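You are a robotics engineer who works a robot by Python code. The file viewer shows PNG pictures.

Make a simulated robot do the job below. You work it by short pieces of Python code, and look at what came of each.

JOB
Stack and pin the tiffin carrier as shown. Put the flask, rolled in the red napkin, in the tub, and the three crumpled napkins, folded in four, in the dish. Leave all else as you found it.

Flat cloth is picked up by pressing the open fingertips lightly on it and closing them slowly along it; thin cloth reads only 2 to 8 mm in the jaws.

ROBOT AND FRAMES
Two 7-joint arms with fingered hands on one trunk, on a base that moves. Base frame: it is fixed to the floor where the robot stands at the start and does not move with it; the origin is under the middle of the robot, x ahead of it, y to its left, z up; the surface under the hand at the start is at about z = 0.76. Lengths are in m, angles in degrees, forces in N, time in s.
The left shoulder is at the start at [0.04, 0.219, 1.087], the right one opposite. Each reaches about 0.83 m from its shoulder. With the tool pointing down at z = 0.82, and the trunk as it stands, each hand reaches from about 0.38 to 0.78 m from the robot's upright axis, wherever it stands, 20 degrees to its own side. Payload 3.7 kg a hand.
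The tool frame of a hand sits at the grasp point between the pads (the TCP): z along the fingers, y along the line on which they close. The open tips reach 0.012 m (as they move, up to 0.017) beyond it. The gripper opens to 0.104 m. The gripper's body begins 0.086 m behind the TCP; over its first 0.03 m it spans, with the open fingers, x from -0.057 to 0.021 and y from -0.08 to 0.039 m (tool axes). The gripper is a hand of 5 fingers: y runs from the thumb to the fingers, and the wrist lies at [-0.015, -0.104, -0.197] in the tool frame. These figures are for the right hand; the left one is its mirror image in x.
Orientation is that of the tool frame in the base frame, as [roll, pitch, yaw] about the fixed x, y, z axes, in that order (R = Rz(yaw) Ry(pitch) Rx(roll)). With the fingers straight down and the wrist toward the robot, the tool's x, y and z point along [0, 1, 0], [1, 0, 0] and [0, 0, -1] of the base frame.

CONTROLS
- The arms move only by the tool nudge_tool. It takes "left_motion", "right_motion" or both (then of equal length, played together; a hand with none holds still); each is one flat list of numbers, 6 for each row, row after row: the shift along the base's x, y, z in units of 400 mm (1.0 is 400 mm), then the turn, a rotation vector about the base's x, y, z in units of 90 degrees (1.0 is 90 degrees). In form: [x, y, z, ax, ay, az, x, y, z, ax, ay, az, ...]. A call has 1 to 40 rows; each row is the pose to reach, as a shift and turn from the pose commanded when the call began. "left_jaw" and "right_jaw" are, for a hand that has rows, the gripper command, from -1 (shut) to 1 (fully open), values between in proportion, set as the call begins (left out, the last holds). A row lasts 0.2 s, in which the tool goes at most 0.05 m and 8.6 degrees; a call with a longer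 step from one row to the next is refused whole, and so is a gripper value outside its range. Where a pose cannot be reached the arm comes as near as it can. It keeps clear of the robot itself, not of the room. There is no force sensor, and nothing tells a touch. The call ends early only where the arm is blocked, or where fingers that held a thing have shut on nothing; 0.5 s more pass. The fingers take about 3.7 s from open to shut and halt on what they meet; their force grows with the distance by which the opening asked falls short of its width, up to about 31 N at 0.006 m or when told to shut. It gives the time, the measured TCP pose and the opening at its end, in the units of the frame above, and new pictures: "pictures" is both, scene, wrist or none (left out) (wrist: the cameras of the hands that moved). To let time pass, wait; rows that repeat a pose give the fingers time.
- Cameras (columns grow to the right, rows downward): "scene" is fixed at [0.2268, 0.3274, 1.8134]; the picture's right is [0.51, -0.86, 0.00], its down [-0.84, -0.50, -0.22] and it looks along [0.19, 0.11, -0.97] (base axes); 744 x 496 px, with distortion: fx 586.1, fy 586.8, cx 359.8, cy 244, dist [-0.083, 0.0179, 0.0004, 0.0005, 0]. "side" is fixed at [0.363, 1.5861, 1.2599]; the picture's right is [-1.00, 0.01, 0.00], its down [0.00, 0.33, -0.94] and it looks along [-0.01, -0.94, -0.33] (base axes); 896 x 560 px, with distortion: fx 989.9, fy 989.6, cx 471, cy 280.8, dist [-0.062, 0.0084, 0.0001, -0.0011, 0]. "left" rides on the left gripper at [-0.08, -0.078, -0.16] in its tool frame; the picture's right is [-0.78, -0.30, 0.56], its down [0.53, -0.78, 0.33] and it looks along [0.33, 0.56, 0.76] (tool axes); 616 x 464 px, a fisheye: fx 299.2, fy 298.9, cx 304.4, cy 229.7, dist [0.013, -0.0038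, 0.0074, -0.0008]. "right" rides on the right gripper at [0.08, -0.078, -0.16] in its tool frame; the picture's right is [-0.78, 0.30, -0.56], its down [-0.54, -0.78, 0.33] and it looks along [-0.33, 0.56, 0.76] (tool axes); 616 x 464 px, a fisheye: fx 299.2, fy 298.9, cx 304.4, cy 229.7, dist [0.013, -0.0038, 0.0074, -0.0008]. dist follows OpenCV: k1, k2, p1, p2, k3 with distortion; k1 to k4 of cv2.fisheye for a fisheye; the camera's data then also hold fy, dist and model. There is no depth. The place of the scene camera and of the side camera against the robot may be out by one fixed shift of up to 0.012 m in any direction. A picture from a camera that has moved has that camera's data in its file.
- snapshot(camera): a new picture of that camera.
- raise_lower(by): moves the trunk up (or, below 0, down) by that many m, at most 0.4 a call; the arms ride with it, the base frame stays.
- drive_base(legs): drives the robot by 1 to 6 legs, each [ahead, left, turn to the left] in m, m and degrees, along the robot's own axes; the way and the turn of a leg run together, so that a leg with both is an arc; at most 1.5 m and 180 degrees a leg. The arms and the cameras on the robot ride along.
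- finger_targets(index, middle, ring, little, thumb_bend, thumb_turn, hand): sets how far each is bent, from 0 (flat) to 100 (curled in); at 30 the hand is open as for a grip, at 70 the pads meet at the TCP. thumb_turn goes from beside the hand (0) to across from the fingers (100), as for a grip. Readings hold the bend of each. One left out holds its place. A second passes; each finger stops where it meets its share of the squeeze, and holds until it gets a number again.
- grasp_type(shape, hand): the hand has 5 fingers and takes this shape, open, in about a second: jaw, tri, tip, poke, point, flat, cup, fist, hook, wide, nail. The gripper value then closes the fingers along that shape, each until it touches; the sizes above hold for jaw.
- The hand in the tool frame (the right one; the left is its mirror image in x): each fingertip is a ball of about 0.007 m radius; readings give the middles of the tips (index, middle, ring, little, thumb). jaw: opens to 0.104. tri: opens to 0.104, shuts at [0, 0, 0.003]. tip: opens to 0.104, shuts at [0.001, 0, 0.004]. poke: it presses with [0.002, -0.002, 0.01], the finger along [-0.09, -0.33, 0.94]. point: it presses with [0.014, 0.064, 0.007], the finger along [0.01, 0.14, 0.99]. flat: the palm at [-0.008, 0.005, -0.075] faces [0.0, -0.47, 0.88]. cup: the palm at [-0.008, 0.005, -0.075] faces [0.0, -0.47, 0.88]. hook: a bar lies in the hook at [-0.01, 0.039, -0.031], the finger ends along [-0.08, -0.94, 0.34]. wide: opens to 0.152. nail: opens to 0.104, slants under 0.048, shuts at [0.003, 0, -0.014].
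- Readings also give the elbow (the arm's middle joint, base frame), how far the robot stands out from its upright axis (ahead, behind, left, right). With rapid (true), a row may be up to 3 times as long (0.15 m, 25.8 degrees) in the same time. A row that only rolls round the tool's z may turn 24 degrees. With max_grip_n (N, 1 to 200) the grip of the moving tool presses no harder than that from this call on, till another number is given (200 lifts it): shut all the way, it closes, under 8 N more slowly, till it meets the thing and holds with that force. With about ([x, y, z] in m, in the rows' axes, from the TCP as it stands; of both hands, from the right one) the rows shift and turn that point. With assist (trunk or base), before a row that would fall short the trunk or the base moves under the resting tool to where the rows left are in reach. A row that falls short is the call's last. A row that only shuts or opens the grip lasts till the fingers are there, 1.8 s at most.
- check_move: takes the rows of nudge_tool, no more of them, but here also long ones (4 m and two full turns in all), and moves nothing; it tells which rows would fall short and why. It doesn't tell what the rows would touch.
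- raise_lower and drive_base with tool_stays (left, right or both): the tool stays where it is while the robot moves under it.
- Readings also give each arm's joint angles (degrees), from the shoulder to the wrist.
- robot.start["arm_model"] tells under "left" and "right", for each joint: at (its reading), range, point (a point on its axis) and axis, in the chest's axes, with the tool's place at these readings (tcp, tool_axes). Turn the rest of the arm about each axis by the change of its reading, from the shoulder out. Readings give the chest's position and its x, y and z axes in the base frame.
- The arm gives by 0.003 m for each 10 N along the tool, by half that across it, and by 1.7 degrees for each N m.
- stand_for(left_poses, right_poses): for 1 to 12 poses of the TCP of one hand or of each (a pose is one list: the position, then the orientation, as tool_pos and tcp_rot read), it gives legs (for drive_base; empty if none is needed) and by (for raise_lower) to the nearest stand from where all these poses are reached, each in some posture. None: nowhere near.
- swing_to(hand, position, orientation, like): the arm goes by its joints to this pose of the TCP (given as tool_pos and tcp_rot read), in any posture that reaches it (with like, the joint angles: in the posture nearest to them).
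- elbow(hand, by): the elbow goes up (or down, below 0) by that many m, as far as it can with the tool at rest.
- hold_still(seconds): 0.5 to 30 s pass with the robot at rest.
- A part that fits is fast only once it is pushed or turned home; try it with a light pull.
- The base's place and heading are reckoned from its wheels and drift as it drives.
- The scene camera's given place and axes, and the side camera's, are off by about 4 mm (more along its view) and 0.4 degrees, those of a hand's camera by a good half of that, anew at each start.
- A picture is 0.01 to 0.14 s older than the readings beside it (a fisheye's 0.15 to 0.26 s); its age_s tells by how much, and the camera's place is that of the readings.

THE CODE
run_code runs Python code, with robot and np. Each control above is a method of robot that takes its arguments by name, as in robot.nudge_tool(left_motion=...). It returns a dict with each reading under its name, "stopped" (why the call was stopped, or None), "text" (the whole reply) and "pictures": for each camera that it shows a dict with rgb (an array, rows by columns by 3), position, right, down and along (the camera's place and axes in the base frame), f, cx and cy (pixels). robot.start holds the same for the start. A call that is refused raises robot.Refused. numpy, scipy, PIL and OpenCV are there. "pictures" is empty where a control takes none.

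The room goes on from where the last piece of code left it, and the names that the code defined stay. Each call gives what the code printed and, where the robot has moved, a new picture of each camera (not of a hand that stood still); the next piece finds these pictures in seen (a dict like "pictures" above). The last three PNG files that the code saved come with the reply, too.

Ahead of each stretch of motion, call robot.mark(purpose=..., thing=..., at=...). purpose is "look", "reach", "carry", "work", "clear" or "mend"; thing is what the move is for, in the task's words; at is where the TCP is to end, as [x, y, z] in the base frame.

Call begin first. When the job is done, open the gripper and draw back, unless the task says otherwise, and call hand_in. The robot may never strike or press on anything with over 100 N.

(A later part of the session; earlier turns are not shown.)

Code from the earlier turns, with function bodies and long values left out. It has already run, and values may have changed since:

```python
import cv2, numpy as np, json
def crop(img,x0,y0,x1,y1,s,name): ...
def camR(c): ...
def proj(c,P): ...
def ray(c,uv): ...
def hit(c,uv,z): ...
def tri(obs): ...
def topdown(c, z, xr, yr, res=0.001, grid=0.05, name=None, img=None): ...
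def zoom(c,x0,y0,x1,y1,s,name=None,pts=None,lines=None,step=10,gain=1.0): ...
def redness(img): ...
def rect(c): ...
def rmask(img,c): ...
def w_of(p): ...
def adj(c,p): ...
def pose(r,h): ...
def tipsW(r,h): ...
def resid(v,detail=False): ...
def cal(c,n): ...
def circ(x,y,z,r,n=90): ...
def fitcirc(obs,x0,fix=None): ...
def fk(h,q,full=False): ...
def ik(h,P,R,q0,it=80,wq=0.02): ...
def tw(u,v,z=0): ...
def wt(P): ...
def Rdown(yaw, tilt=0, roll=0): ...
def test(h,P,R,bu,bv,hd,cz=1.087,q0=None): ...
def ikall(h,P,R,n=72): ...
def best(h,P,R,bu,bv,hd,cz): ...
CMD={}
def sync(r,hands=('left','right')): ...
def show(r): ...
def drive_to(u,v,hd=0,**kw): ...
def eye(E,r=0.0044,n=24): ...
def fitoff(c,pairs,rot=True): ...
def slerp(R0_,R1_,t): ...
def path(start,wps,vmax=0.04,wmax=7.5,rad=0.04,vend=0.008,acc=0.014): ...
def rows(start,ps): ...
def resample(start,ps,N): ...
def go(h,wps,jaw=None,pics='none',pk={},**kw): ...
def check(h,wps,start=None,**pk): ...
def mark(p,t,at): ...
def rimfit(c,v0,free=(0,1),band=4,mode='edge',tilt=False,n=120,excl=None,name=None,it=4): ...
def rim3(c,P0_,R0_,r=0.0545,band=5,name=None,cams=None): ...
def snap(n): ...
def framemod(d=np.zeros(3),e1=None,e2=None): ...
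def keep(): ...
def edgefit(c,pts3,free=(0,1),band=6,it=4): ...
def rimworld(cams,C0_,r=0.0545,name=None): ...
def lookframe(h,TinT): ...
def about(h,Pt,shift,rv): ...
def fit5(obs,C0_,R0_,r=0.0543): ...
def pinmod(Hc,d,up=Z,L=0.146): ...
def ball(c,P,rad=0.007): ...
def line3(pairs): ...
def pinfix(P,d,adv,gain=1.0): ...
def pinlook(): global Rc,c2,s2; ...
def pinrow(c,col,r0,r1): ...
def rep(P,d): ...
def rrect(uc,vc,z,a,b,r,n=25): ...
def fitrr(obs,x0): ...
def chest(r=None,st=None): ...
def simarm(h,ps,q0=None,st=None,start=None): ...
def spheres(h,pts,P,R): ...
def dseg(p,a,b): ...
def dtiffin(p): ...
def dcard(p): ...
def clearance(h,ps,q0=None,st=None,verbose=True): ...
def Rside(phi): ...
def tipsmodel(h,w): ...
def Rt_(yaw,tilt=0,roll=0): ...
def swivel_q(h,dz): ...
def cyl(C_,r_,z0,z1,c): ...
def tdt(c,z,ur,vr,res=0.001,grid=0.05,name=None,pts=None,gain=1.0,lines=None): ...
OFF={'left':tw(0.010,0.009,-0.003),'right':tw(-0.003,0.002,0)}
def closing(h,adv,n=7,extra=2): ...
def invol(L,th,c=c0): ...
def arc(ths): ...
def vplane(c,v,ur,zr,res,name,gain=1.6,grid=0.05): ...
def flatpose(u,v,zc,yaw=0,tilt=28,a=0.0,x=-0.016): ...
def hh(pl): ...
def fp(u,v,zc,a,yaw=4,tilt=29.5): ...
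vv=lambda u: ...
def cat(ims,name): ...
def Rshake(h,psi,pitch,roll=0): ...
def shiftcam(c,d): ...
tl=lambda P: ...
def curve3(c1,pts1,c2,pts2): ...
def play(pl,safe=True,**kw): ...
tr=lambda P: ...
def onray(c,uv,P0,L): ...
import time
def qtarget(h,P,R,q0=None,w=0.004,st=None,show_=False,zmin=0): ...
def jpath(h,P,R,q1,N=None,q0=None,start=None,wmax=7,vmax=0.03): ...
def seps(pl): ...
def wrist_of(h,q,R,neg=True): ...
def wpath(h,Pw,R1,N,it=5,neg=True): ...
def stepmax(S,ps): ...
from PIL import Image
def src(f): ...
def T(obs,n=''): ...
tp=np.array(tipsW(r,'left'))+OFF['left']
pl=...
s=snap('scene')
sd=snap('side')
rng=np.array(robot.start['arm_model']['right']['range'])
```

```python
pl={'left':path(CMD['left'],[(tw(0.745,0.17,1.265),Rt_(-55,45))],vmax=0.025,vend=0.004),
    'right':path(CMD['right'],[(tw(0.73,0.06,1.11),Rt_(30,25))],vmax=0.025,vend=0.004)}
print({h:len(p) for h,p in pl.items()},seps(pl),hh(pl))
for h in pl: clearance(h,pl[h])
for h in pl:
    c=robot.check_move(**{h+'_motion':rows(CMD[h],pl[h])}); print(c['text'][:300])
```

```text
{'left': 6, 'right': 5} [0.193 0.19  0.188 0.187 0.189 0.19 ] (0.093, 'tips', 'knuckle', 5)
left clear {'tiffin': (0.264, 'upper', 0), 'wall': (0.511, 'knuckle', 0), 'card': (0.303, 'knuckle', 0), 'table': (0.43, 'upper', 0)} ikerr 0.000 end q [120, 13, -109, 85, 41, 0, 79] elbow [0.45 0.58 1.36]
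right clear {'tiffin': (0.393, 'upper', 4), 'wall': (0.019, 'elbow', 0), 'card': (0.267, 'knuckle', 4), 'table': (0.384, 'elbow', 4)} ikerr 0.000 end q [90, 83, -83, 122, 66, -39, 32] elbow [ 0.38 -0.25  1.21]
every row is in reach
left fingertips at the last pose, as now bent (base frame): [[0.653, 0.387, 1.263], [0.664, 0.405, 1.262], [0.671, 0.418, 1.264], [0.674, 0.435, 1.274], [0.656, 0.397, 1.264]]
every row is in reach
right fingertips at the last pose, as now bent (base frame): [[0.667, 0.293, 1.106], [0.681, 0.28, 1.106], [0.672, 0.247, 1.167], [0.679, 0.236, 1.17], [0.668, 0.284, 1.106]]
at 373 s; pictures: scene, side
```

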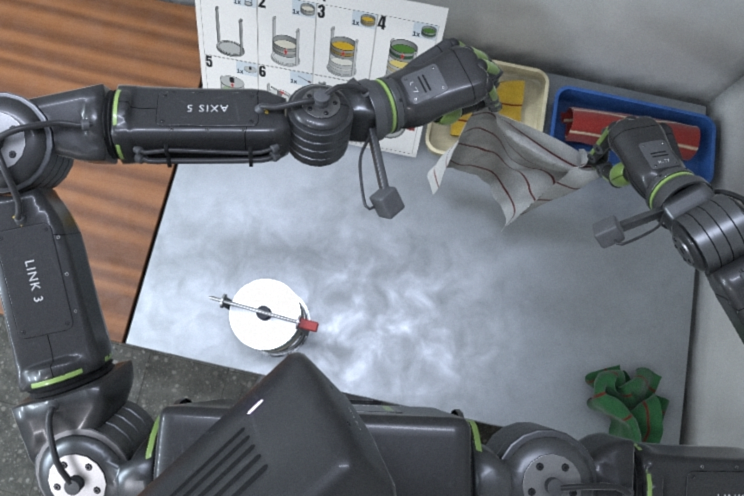

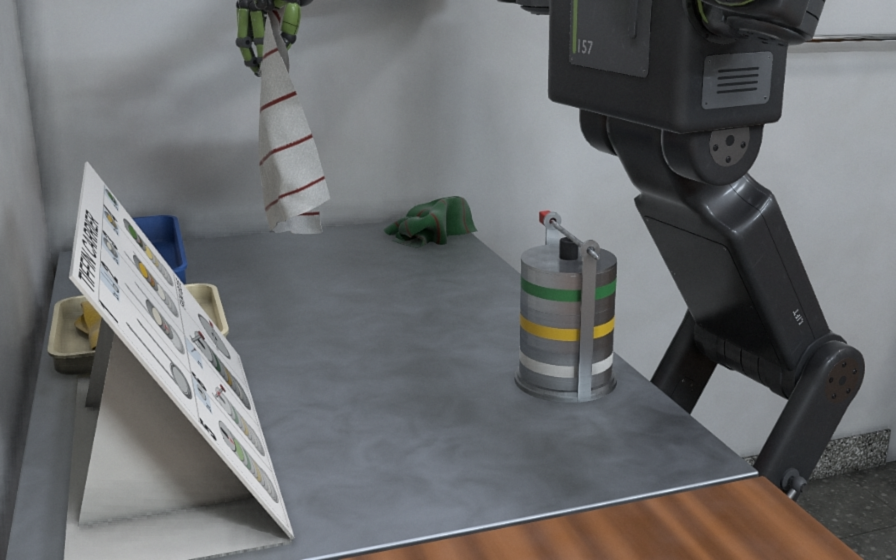

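```python
mark('work','white napkin (hang it from the left corner)',pl['left'][-1][0])
r=play(pl,quiet=True)
RR=Rshake('right',72,28,0)
P0,R0=CMD['right']
ps=[(P0,R0)]*2+path(CMD['right'],[(P0+tw(-0.005,-0.03,0.012),slerp(R0,RR,0.2)),(tw(0.705,-0.005,1.07),RR)],vmax=0.02,vend=0.004)
res,sim=clearance('right',ps); print(len(ps))
mark('clear','white napkin (let go beside the corner)',ps[-1][0])
r=play({'right':ps},jaw={'right':0.036/0.052-1})
time.sleep(2.0)
s=snap('scene'); sd=snap('side'); lc=snap('left'); rc=snap('right')
zoom(s,400,0,640,200,5,name='z1.png',step=20)
zoom(sd,120,0,360,240,4,name='z2.png',step=20,gain=1.3)
Image.fromarray(rc['rgb']).resize((1232,928)).save('z3.png')
```

```text
right clear {'tiffin': (0.393, 'upper', 0), 'wall': (0.014, 'elbow', 11), 'card': (0.267, 'knuckle', 0), 'table': (0.288, 'knuckle', 11)} ikerr 0.000 end q [80, 100, -93, 119, 94, -10, 62] elbow [ 0.29 -0.27  1.21]
12
t=378.5 stopped=None base=[0.0923, 0.3099, 28.3] chest z=1.210
  left [0.6545, 0.3965, 1.2645] [135.3, -0.1, 53.3] w=0.0000 jaw q [121, 12, -110, 85, 46, 1, 75] elbow(uvz) [0.45 0.58 1.37]
  right [0.6711, 0.2157, 1.069] [-180.0, -61.8, 90.3] w=0.0372 tri q [86, 100, -98, 118, 97, -11, 59] elbow(uvz) [ 0.29 -0.26  1.21]
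at 381 s; pictures: scene, right, left, side, z1.png, z2.png, z3.png
```

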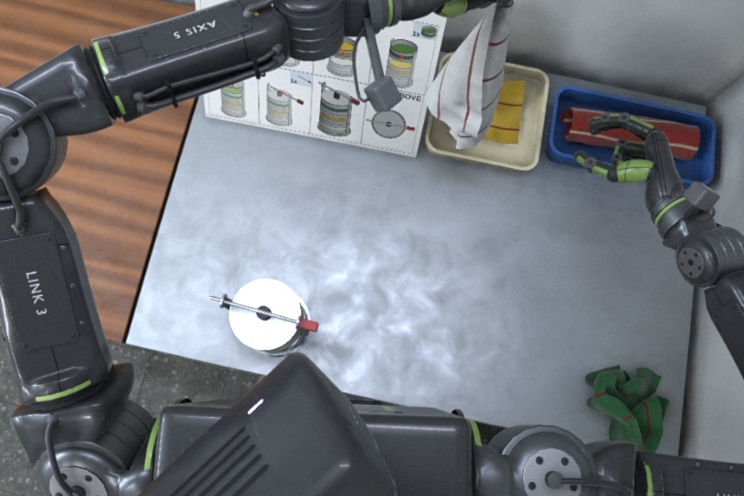

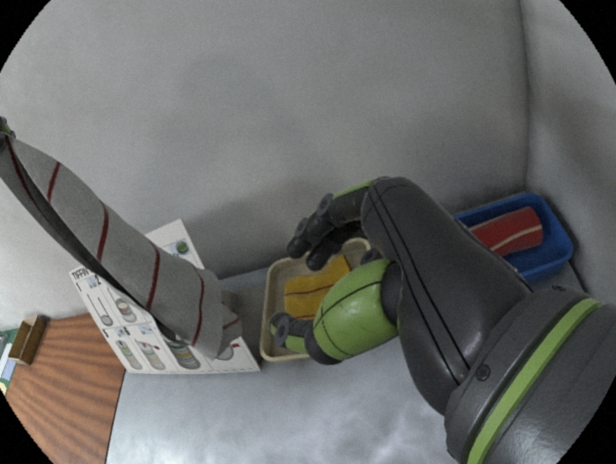

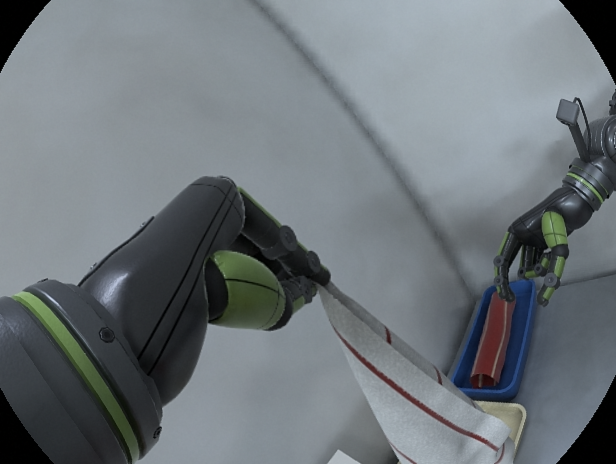

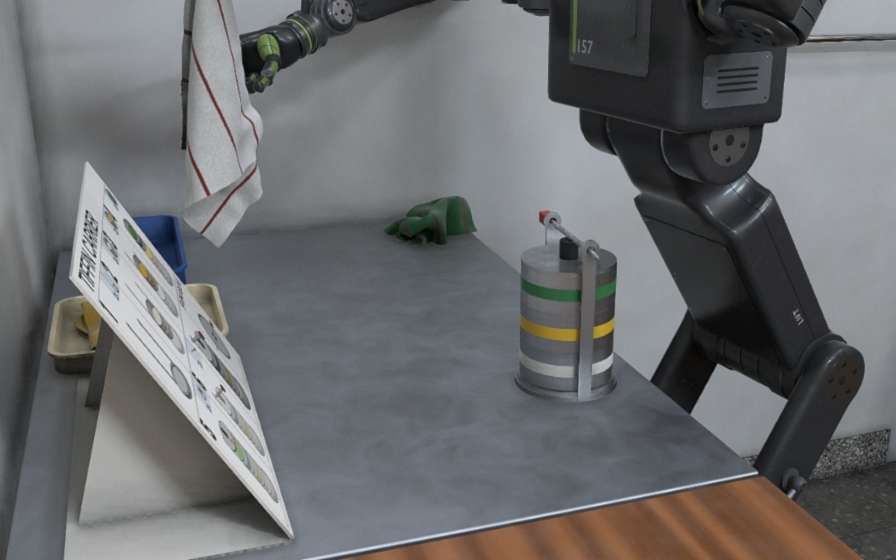

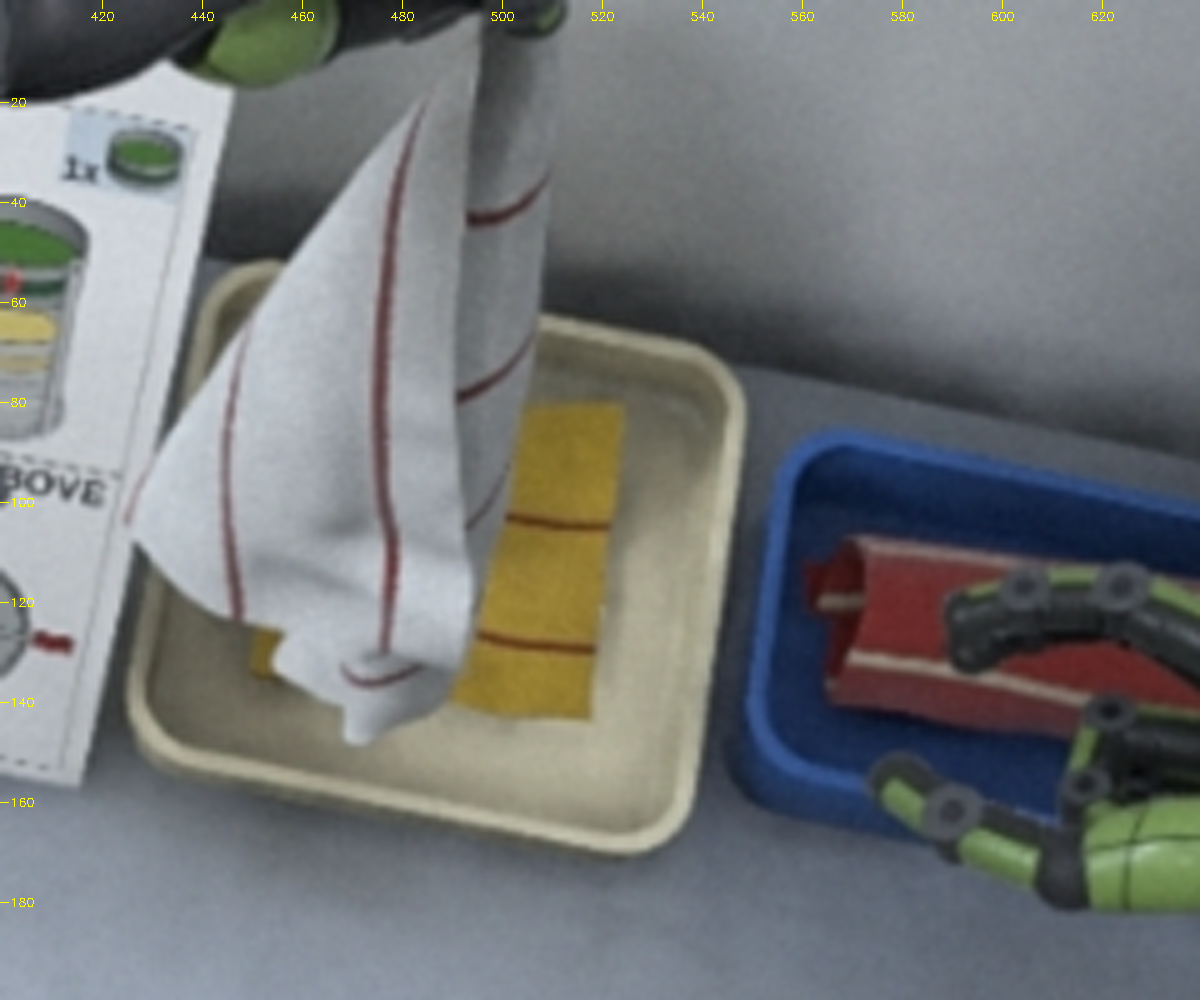

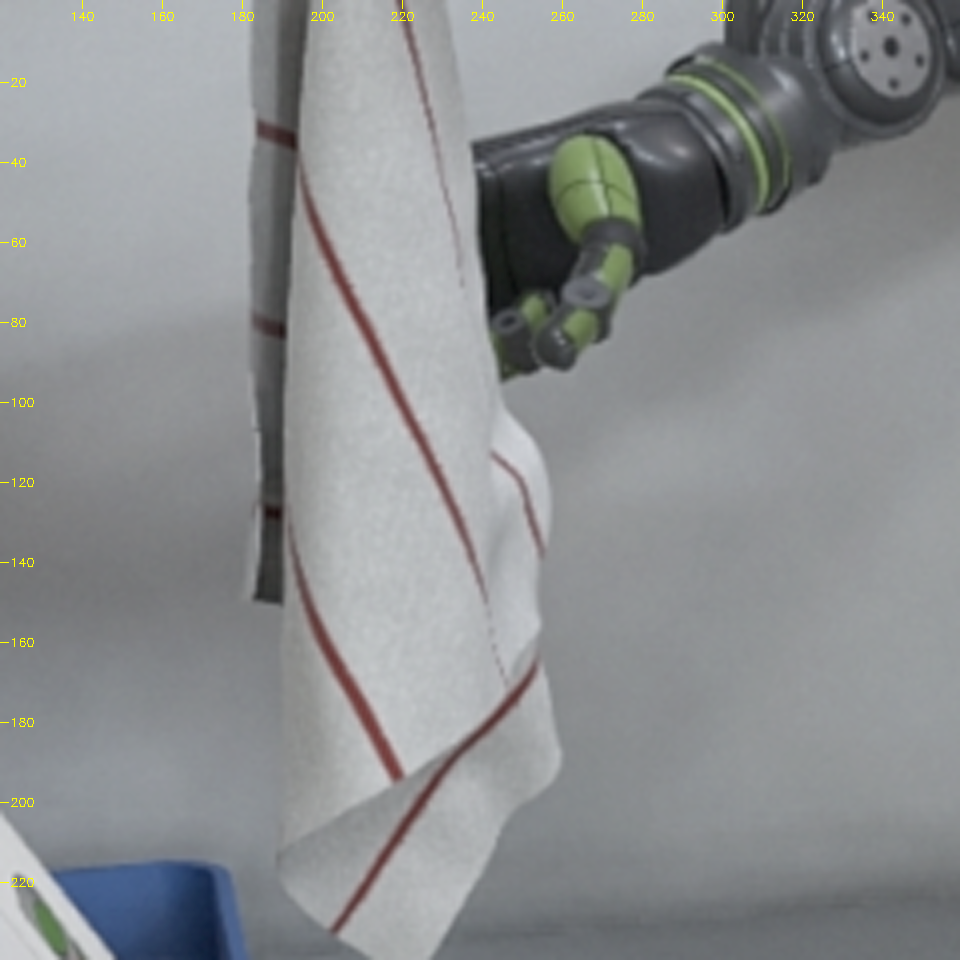

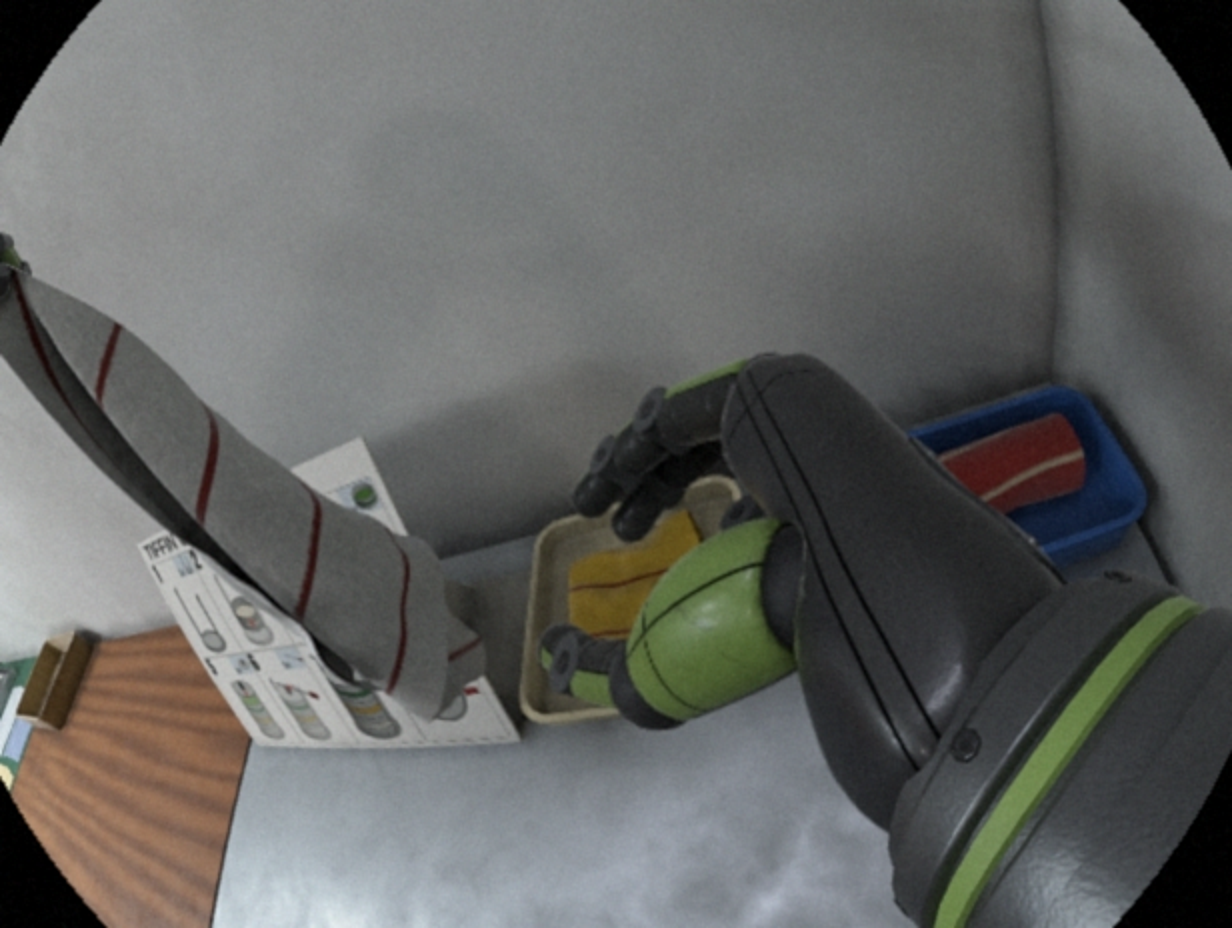

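```python
time.sleep(1.5)
s=snap('scene'); sd=snap('side'); lc=snap('left'); rc=snap('right')
lcs=shiftcam(lc,OFF['left']); rcs=shiftcam(rc,OFF['right'])
cat([zoom(s,415,50,525,160,7,step=20),zoom(sd,170,70,280,255,5,step=20,gain=1.3)],'z1.png')
zoom(lc,380,330,540,464,7,name='z2.png',step=20,gain=1.3)
zoom(rc,110,230,270,380,7,name='z3.png',step=20,gain=1.6)
```

```text
at 385 s; pictures: z1.png, z2.png, z3.png
```

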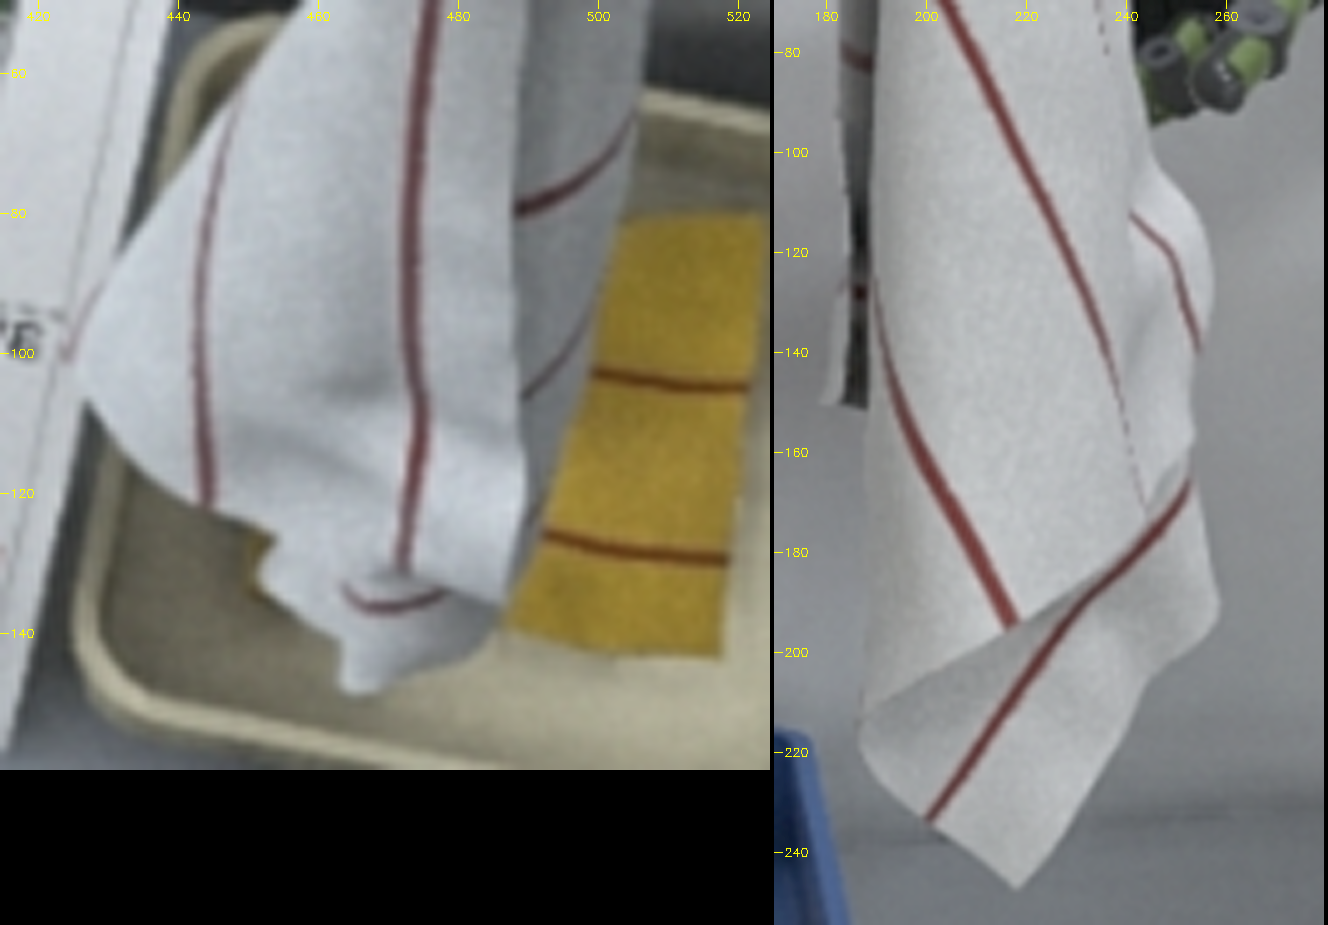

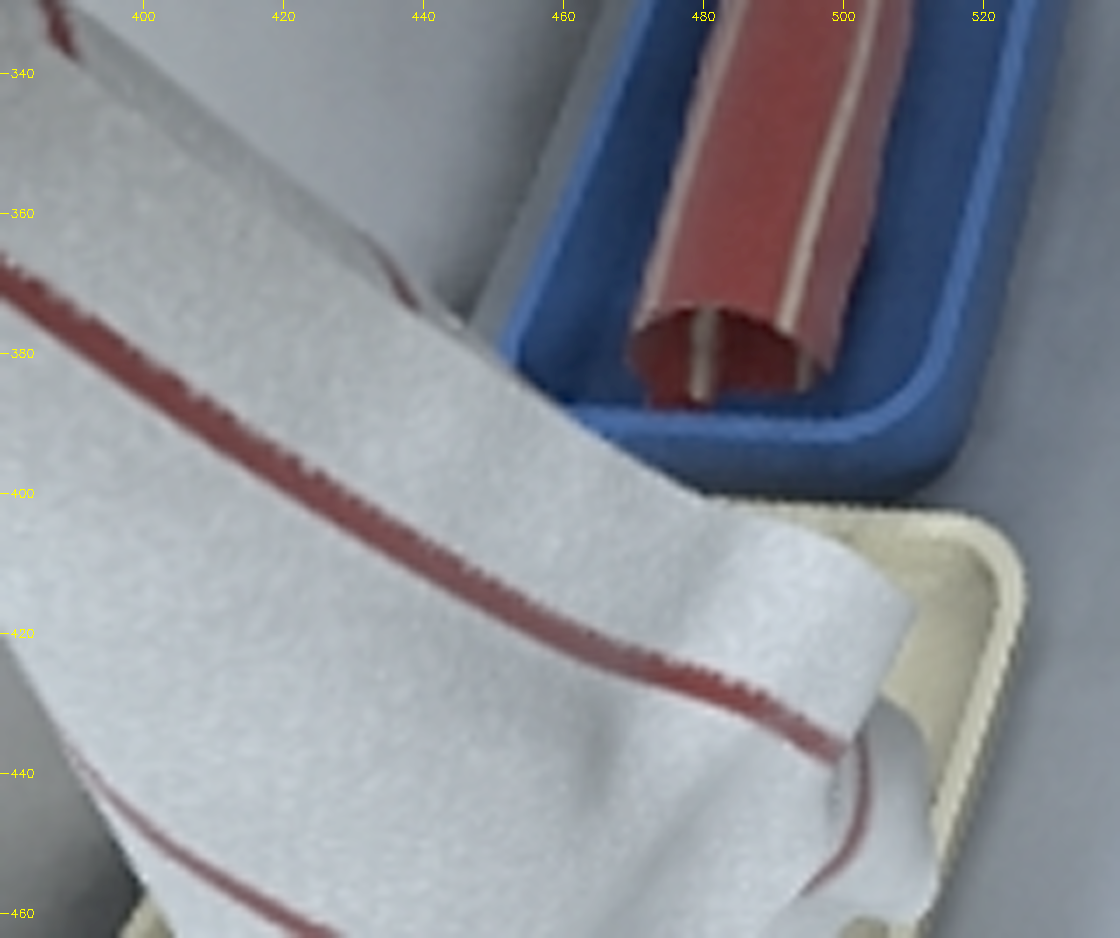

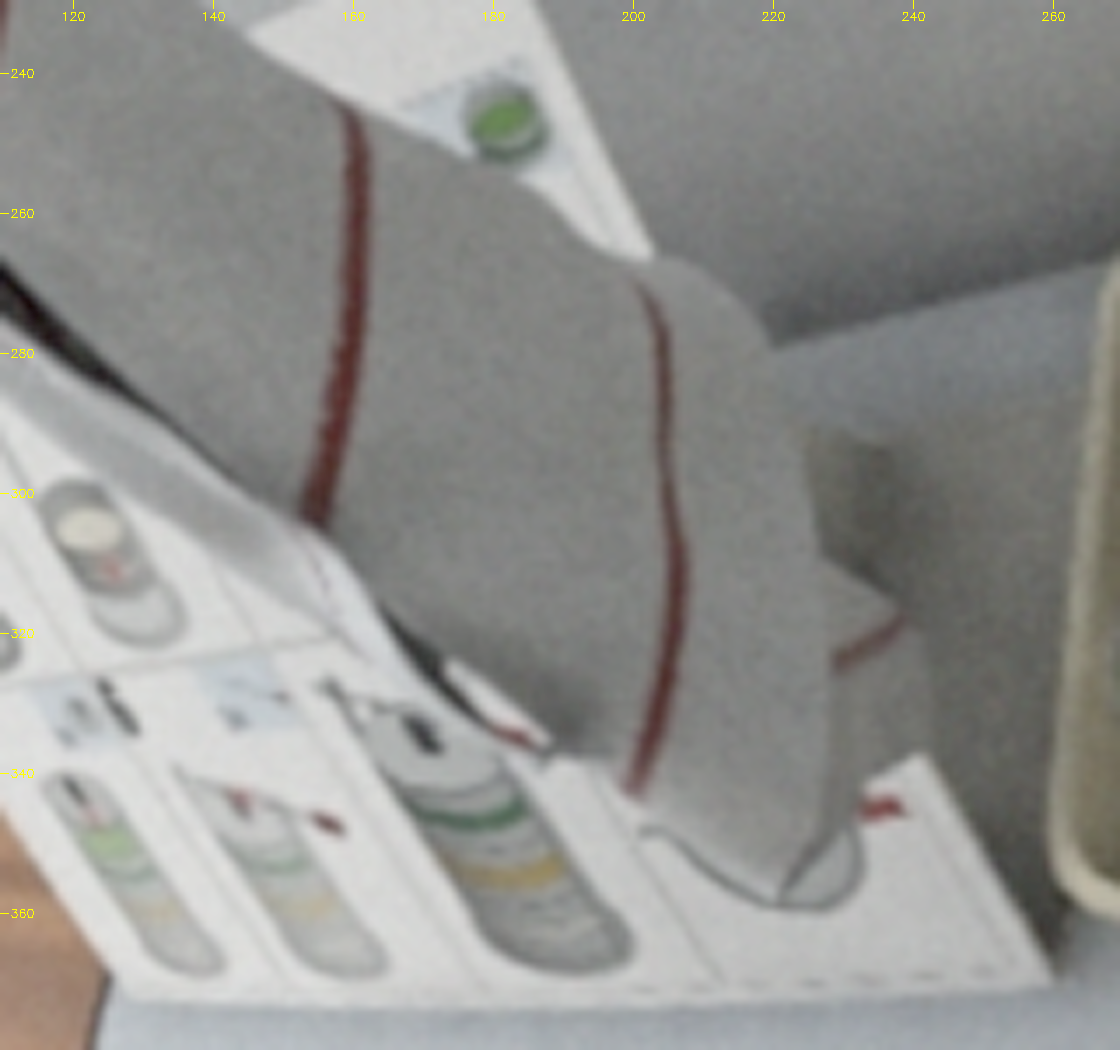

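```python
C1=T([(s,(487,136)),(lcs,(510,416))],'W1'); print(proj(sd,C1),proj(rcs,C1))
E1=T([(s,(472,131)),(lcs,(499.5,437.5)),(sd,(255,140))],'stripe1 end'); print(proj(rcs,E1))
E2=T([(s,(444,122.5)),(sd,(244,171))],'stripe2 end')
E3=T([(s,(424,101)),(sd,(217,194.5))],'stripe3 end')
print('W1 edge')
for P_,d in curve3(lcs,[(505,410),(497,405),(488,402),(480,400),(470,395),(460,388),(440,374)],s,[(487,136),(488.5,128),(489.5,118),(488.5,108),(488,90),(488,70),(490,50),(492,30)]): print(wt(P_).round(4),round(d,1),proj(sd,P_).round(0),proj(rcs,P_).round(0))
print('inner stripe5')
for P_,d in curve3(lcs,[(502.5,435),(503,442),(501,450),(495,456.5)],s,[(478,134.5),(474,136),(468,136.5),(463.5,133)]): print(wt(P_).round(4),round(d,1),proj(sd,P_).round(0),proj(rcs,P_).round(0))
print('stripe5 outer')
for P_,d in curve3(s,[(489,106.5),(494,102),(499,94)],rcs,[(200,343),(204,328),(206.5,313),(204.5,295),(204,278),(201,270)]): print(wt(P_).round(4),round(d,1),proj(sd,P_).round(0),proj(rcs,P_).round(0))
T([(sd,(185,128)),(rcs,(201,270))],'far stripe5')
T([(sd,(183,81)),(rcs,(159,244))],'far stripe4')
T([(sd,(180,150)),(rcs,(216,275))],'far corner?')
```

```text
W1 [0.6997 0.1266 1.0212] [[-1.0, 1.7], [-2.2, -1.5]]
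[256.7058 136.1759] [194.3057 339.1581]
stripe1 end [0.7038 0.1499 1.0204] [[-1.3, 1.3], [-2.4, -2.4], [0.8, 0.4]]
[179.4807 337.5131]
stripe2 end [0.725  0.1896 0.9919] [[0.0, -0.1], [0.1, 0.0]]
stripe3 end [0.7624 0.2259 0.975 ] [[-0.1, 0.3], [-0.4, -0.2]]
W1 edge
[0.7    0.1271 1.0326] 0.0 [256. 127.] [186. 334.]
[0.7047 0.1289 1.0464] 0.1 [252. 117.] [176. 324.]
[0.7112 0.1308 1.0555] 0.1 [246. 110.] [170. 313.]
[0.7163 0.1335 1.0638] 0.1 [241. 104.] [163. 304.]
[0.7185 0.1389 1.083 ] 0.1 [239.  89.] [145. 293.]
[0.7193 0.1437 1.1035] 0.0 [238.  73.] [126. 280.]
[0.7209 0.1518 1.138 ] 0.2 [235.  45.] [ 93. 258.]
inner stripe5
[0.6995 0.1477 1.0168] 0.0 [259. 143.] [183. 343.]
[0.6987 0.1527 1.0102] 1.6 [261. 149.] [183. 346.]
[0.7083 0.1515 0.9799] 4.6 [255. 173.] [204. 349.]
[0.7276 0.1472 0.9378] 4.6 [241. 206.] [232. 346.]
stripe5 outer
[0.7521 0.1292 1.0183] 0.3 [215. 142.] [204. 296.]
[0.7568 0.124  1.0261] 0.1 [210. 135.] [204. 287.]
[0.7657 0.1201 1.0362] 0.0 [202. 127.] [203. 275.]
far stripe5 [0.7822 0.1297 1.0345] [[3.9, 2.6], [-0.5, -5.1]]
far stripe4 [0.7795 0.1405 1.0917] [[4.5, 4.1], [-1.3, -6.9]]
far corner? [0.7915 0.1305 1.0086] [[3.2, 1.9], [-0.3, -3.8]]
at 385 s; pictures: none, as the robot has not moved
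```

```python
RR=Rshake('right',88,20,0)
G=tw(0.699,0.136,1.032)-OFF['right']
pre=G-RR[:,2]*0.05
ps=path(CMD['right'],[(G-RR[:,2]*0.09,RR),(pre,RR)],vmax=0.025,rad=0.03,vend=0.004)
res,sim=clearance('right',ps); print(len(ps),hh({'right':ps}))
for x in sim: print(np.round(x[0]).astype(int))
mark('reach','white napkin (second corner)',G)
r=play({'right':ps},jaw={'right':0.024/0.052-1})
time.sleep(0.3)
s=snap('scene'); sd=snap('side'); lc=snap('left'); rc=snap('right')
lcs=shiftcam(lc,OFF['left']); rcs=shiftcam(rc,OFF['right'])
tp=np.array(tipsW(r,'right'))+OFF['right']
zoom(s,450,90,560,180,9,name='z1.png',step=10,pts=[proj(s,p) for p in list(tp)+[C1]])
zoom(lc,460,330,580,464,7,name='z2.png',step=20,gain=1.3,pts=[proj(lcs,p) for p in list(tp)+[C1]])
zoom(rc,180,210,340,370,6,name='z3.png',step=20,gain=1.6,pts=[proj(rcs,p) for p in list(tp)+[C1,E1]])
```

```text
right clear {'tiffin': (0.083, 'knuckle', 4), 'wall': (0.015, 'elbow', 0), 'card': (0.241, 'knuckle', 4), 'table': (0.256, 'knuckle', 4)} ikerr 0.006 end q [36, 85, -54, 113, 161, -11, -8] elbow [ 0.36 -0.26  1.18]
5 (0.174, 'tips', 'tips', 4)
[  92   97 -106  116  122  -11   33]
[ 105   94 -120  113  153  -14    2]
[ 129   91 -146  112  163  -15   -7]
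[ 36  87 -54 113 163 -12  -9]
[ 36  85 -54 113 161 -11  -8]
CHECK: right hand would fall short: row 3, 4, 5 (row 3: joint 3, 5 at its end (1 is at the shoulder); short by 0.008 m and 2.0 degrees; another posture of the arm reaches the last pose; with assist the robot looks for a place from which the rows are in reach)
right fingertips at the last pose, as now bent (base frame): [[0.66, 0.32, 1.055], [0.662, 0.314, 1.039], [0.648, 0.246, 1.044], [0.65, 0.236, 1.035], [0.612, 0.302, 1.047]]
Traceback (most recent call last):
  File "code191", line 8, in <module>
    r=play({'right':ps},jaw={'right':0.024/0.052-1})
  File "code130", line 8, in play
    return _play2(pl,**kw)
  File "code29", line 9, in play
    print('CHECK:',c['text'][:700]); raise RuntimeError('not in reach; nothing moved')
                                     ^^^^^^^^^^^^^^^^^^^^^^^^^^^^^^^^^^^^^^^^^^^^^^^^^
RuntimeError: not in reach; nothing moved
at 385 s; pictures: scene, side
```

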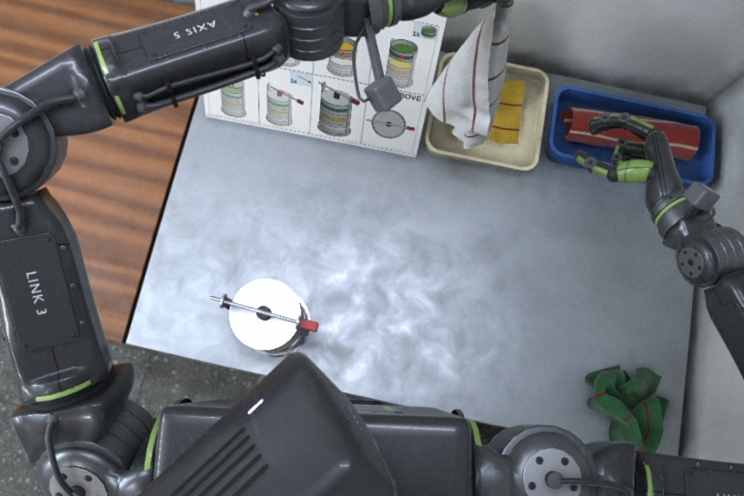

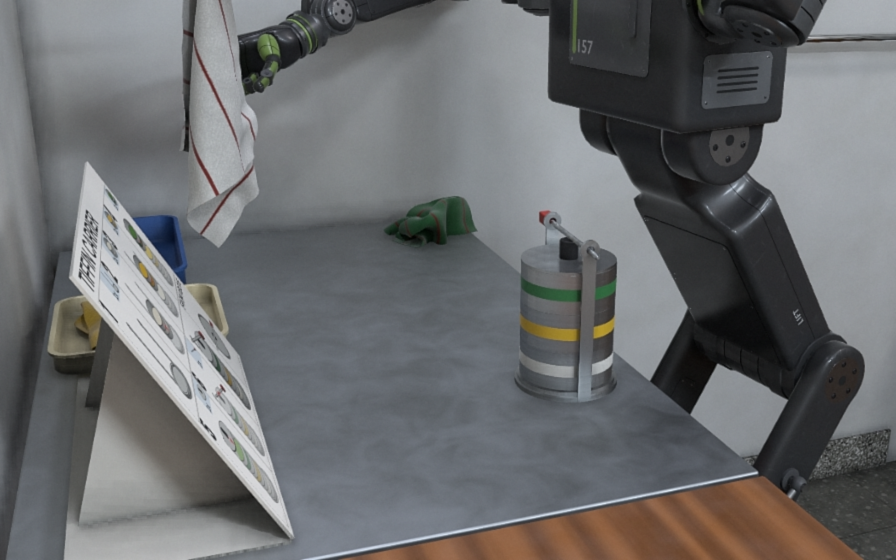

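```python
for psi in (78,84,90):
  for pitch in (28,35,42):
    RR=Rshake('right',psi,pitch,0)
    ps=path(CMD['right'],[(G-RR[:,2]*0.08,RR),(G,RR)],vmax=0.02,rad=0.03,vend=0.004)
    res,sim=clearance('right',ps,verbose=False); Q=np.array([x[0] for x in sim])
    c=robot.check_move(right_motion=rows(CMD['right'],ps))
    print(psi,pitch,res['wall'][0],np.round(Q[-1]).astype(int),'margin %.0f'%np.minimum(Q-rng[:,0],rng[:,1]-Q).min(),'step %.0f'%np.abs(np.diff(Q,axis=0)).max(),c['text'][:22])
```

```text
78 28 0.015 [  81   80 -101  125   10  -20  145] margin 18 step 16 every row is in reach

78 35 0.015 [ 80  79 -96 126  29 -27 125] margin 17 step 9 every row is in reach

78 42 0.015 [ 81  77 -93 127  39 -36 114] margin 16 step 8 every row is in reach

84 28 0.015 [ 71  80 -90 121  34 -12 118] margin 23 step 22 every row is in reach

84 35 0.015 [ 79  79 -94 122  45 -20 106] margin 22 step 11 every row is in reach

84 42 0.015 [ 82  78 -93 123  51 -30  99] margin 20 step 7 every row is in reach

90 28 0.015 [ 109   76 -131  116  109    0   47] margin 16 step 13 every row is in reach

90 35 0.015 [  86   79 -100  118   71  -15   79] margin 26 step 11 every row is in reach

90 42 0.015 [ 84  77 -95 120  67 -25  81] margin 24 step 8 every row is in reach
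at 385 s; pictures: scene, side
```

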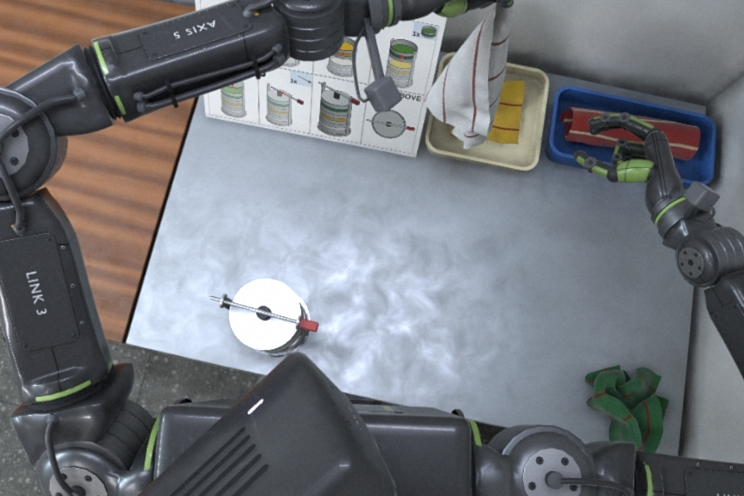

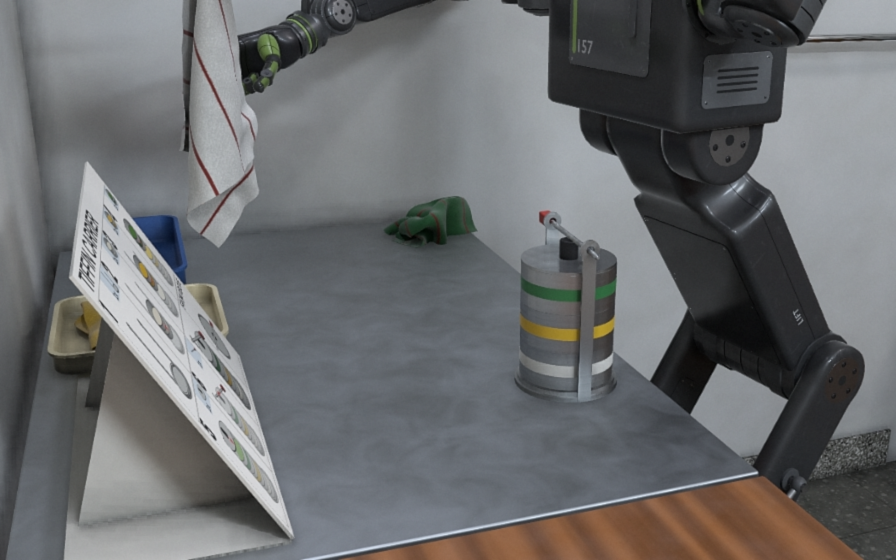

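```python
RR=Rshake('right',84,32,0)
G=tw(0.699,0.136,1.031)-OFF['right']
dirv=tw(0.08,1,-0.2); dirv/=np.linalg.norm(dirv)
pre=G-dirv*0.045
ps=path(CMD['right'],[(pre,RR)],vmax=0.022,rad=0.03,vend=0.004)
mark('reach','white napkin (second corner)',G)
r=play({'right':ps},jaw={'right':0.024/0.052-1})
time.sleep(0.3)
s=snap('scene'); sd=snap('side'); lc=snap('left'); rc=snap('right')
lcs=shiftcam(lc,OFF['left']); rcs=shiftcam(rc,OFF['right'])
tp=np.array(tipsW(r,'right'))+OFF['right']
zoom(s,450,90,560,180,9,name='z1.png',step=10,pts=[proj(s,p) for p in list(tp)+[C1]])
zoom(lc,460,330,580,464,7,name='z2.png',step=20,gain=1.3,pts=[proj(lcs,p) for p in list(tp)+[C1]])
zoom(rc,180,210,340,370,6,name='z3.png',step=20,gain=1.6,pts=[proj(rcs,p) for p in list(tp)+[C1,E1]])
```

```text
t=386.2 stopped=None base=[0.0923, 0.3099, 28.3] chest z=1.210
  left [0.6545, 0.3964, 1.2646] [135.3, -0.1, 53.3] w=0.0000 jaw q [121, 12, -110, 85, 46, 1, 75] elbow(uvz) [0.45 0.58 1.37]
  right [0.6353, 0.3075, 1.0396] [-179.6, -58.2, 102.0] w=0.0217 tri q [82, 87, -97, 120, 76, -12, 76] elbow(uvz) [ 0.36 -0.25  1.2 ]
at 386 s; pictures: scene, right, side, z1.png, z2.png, z3.png
```

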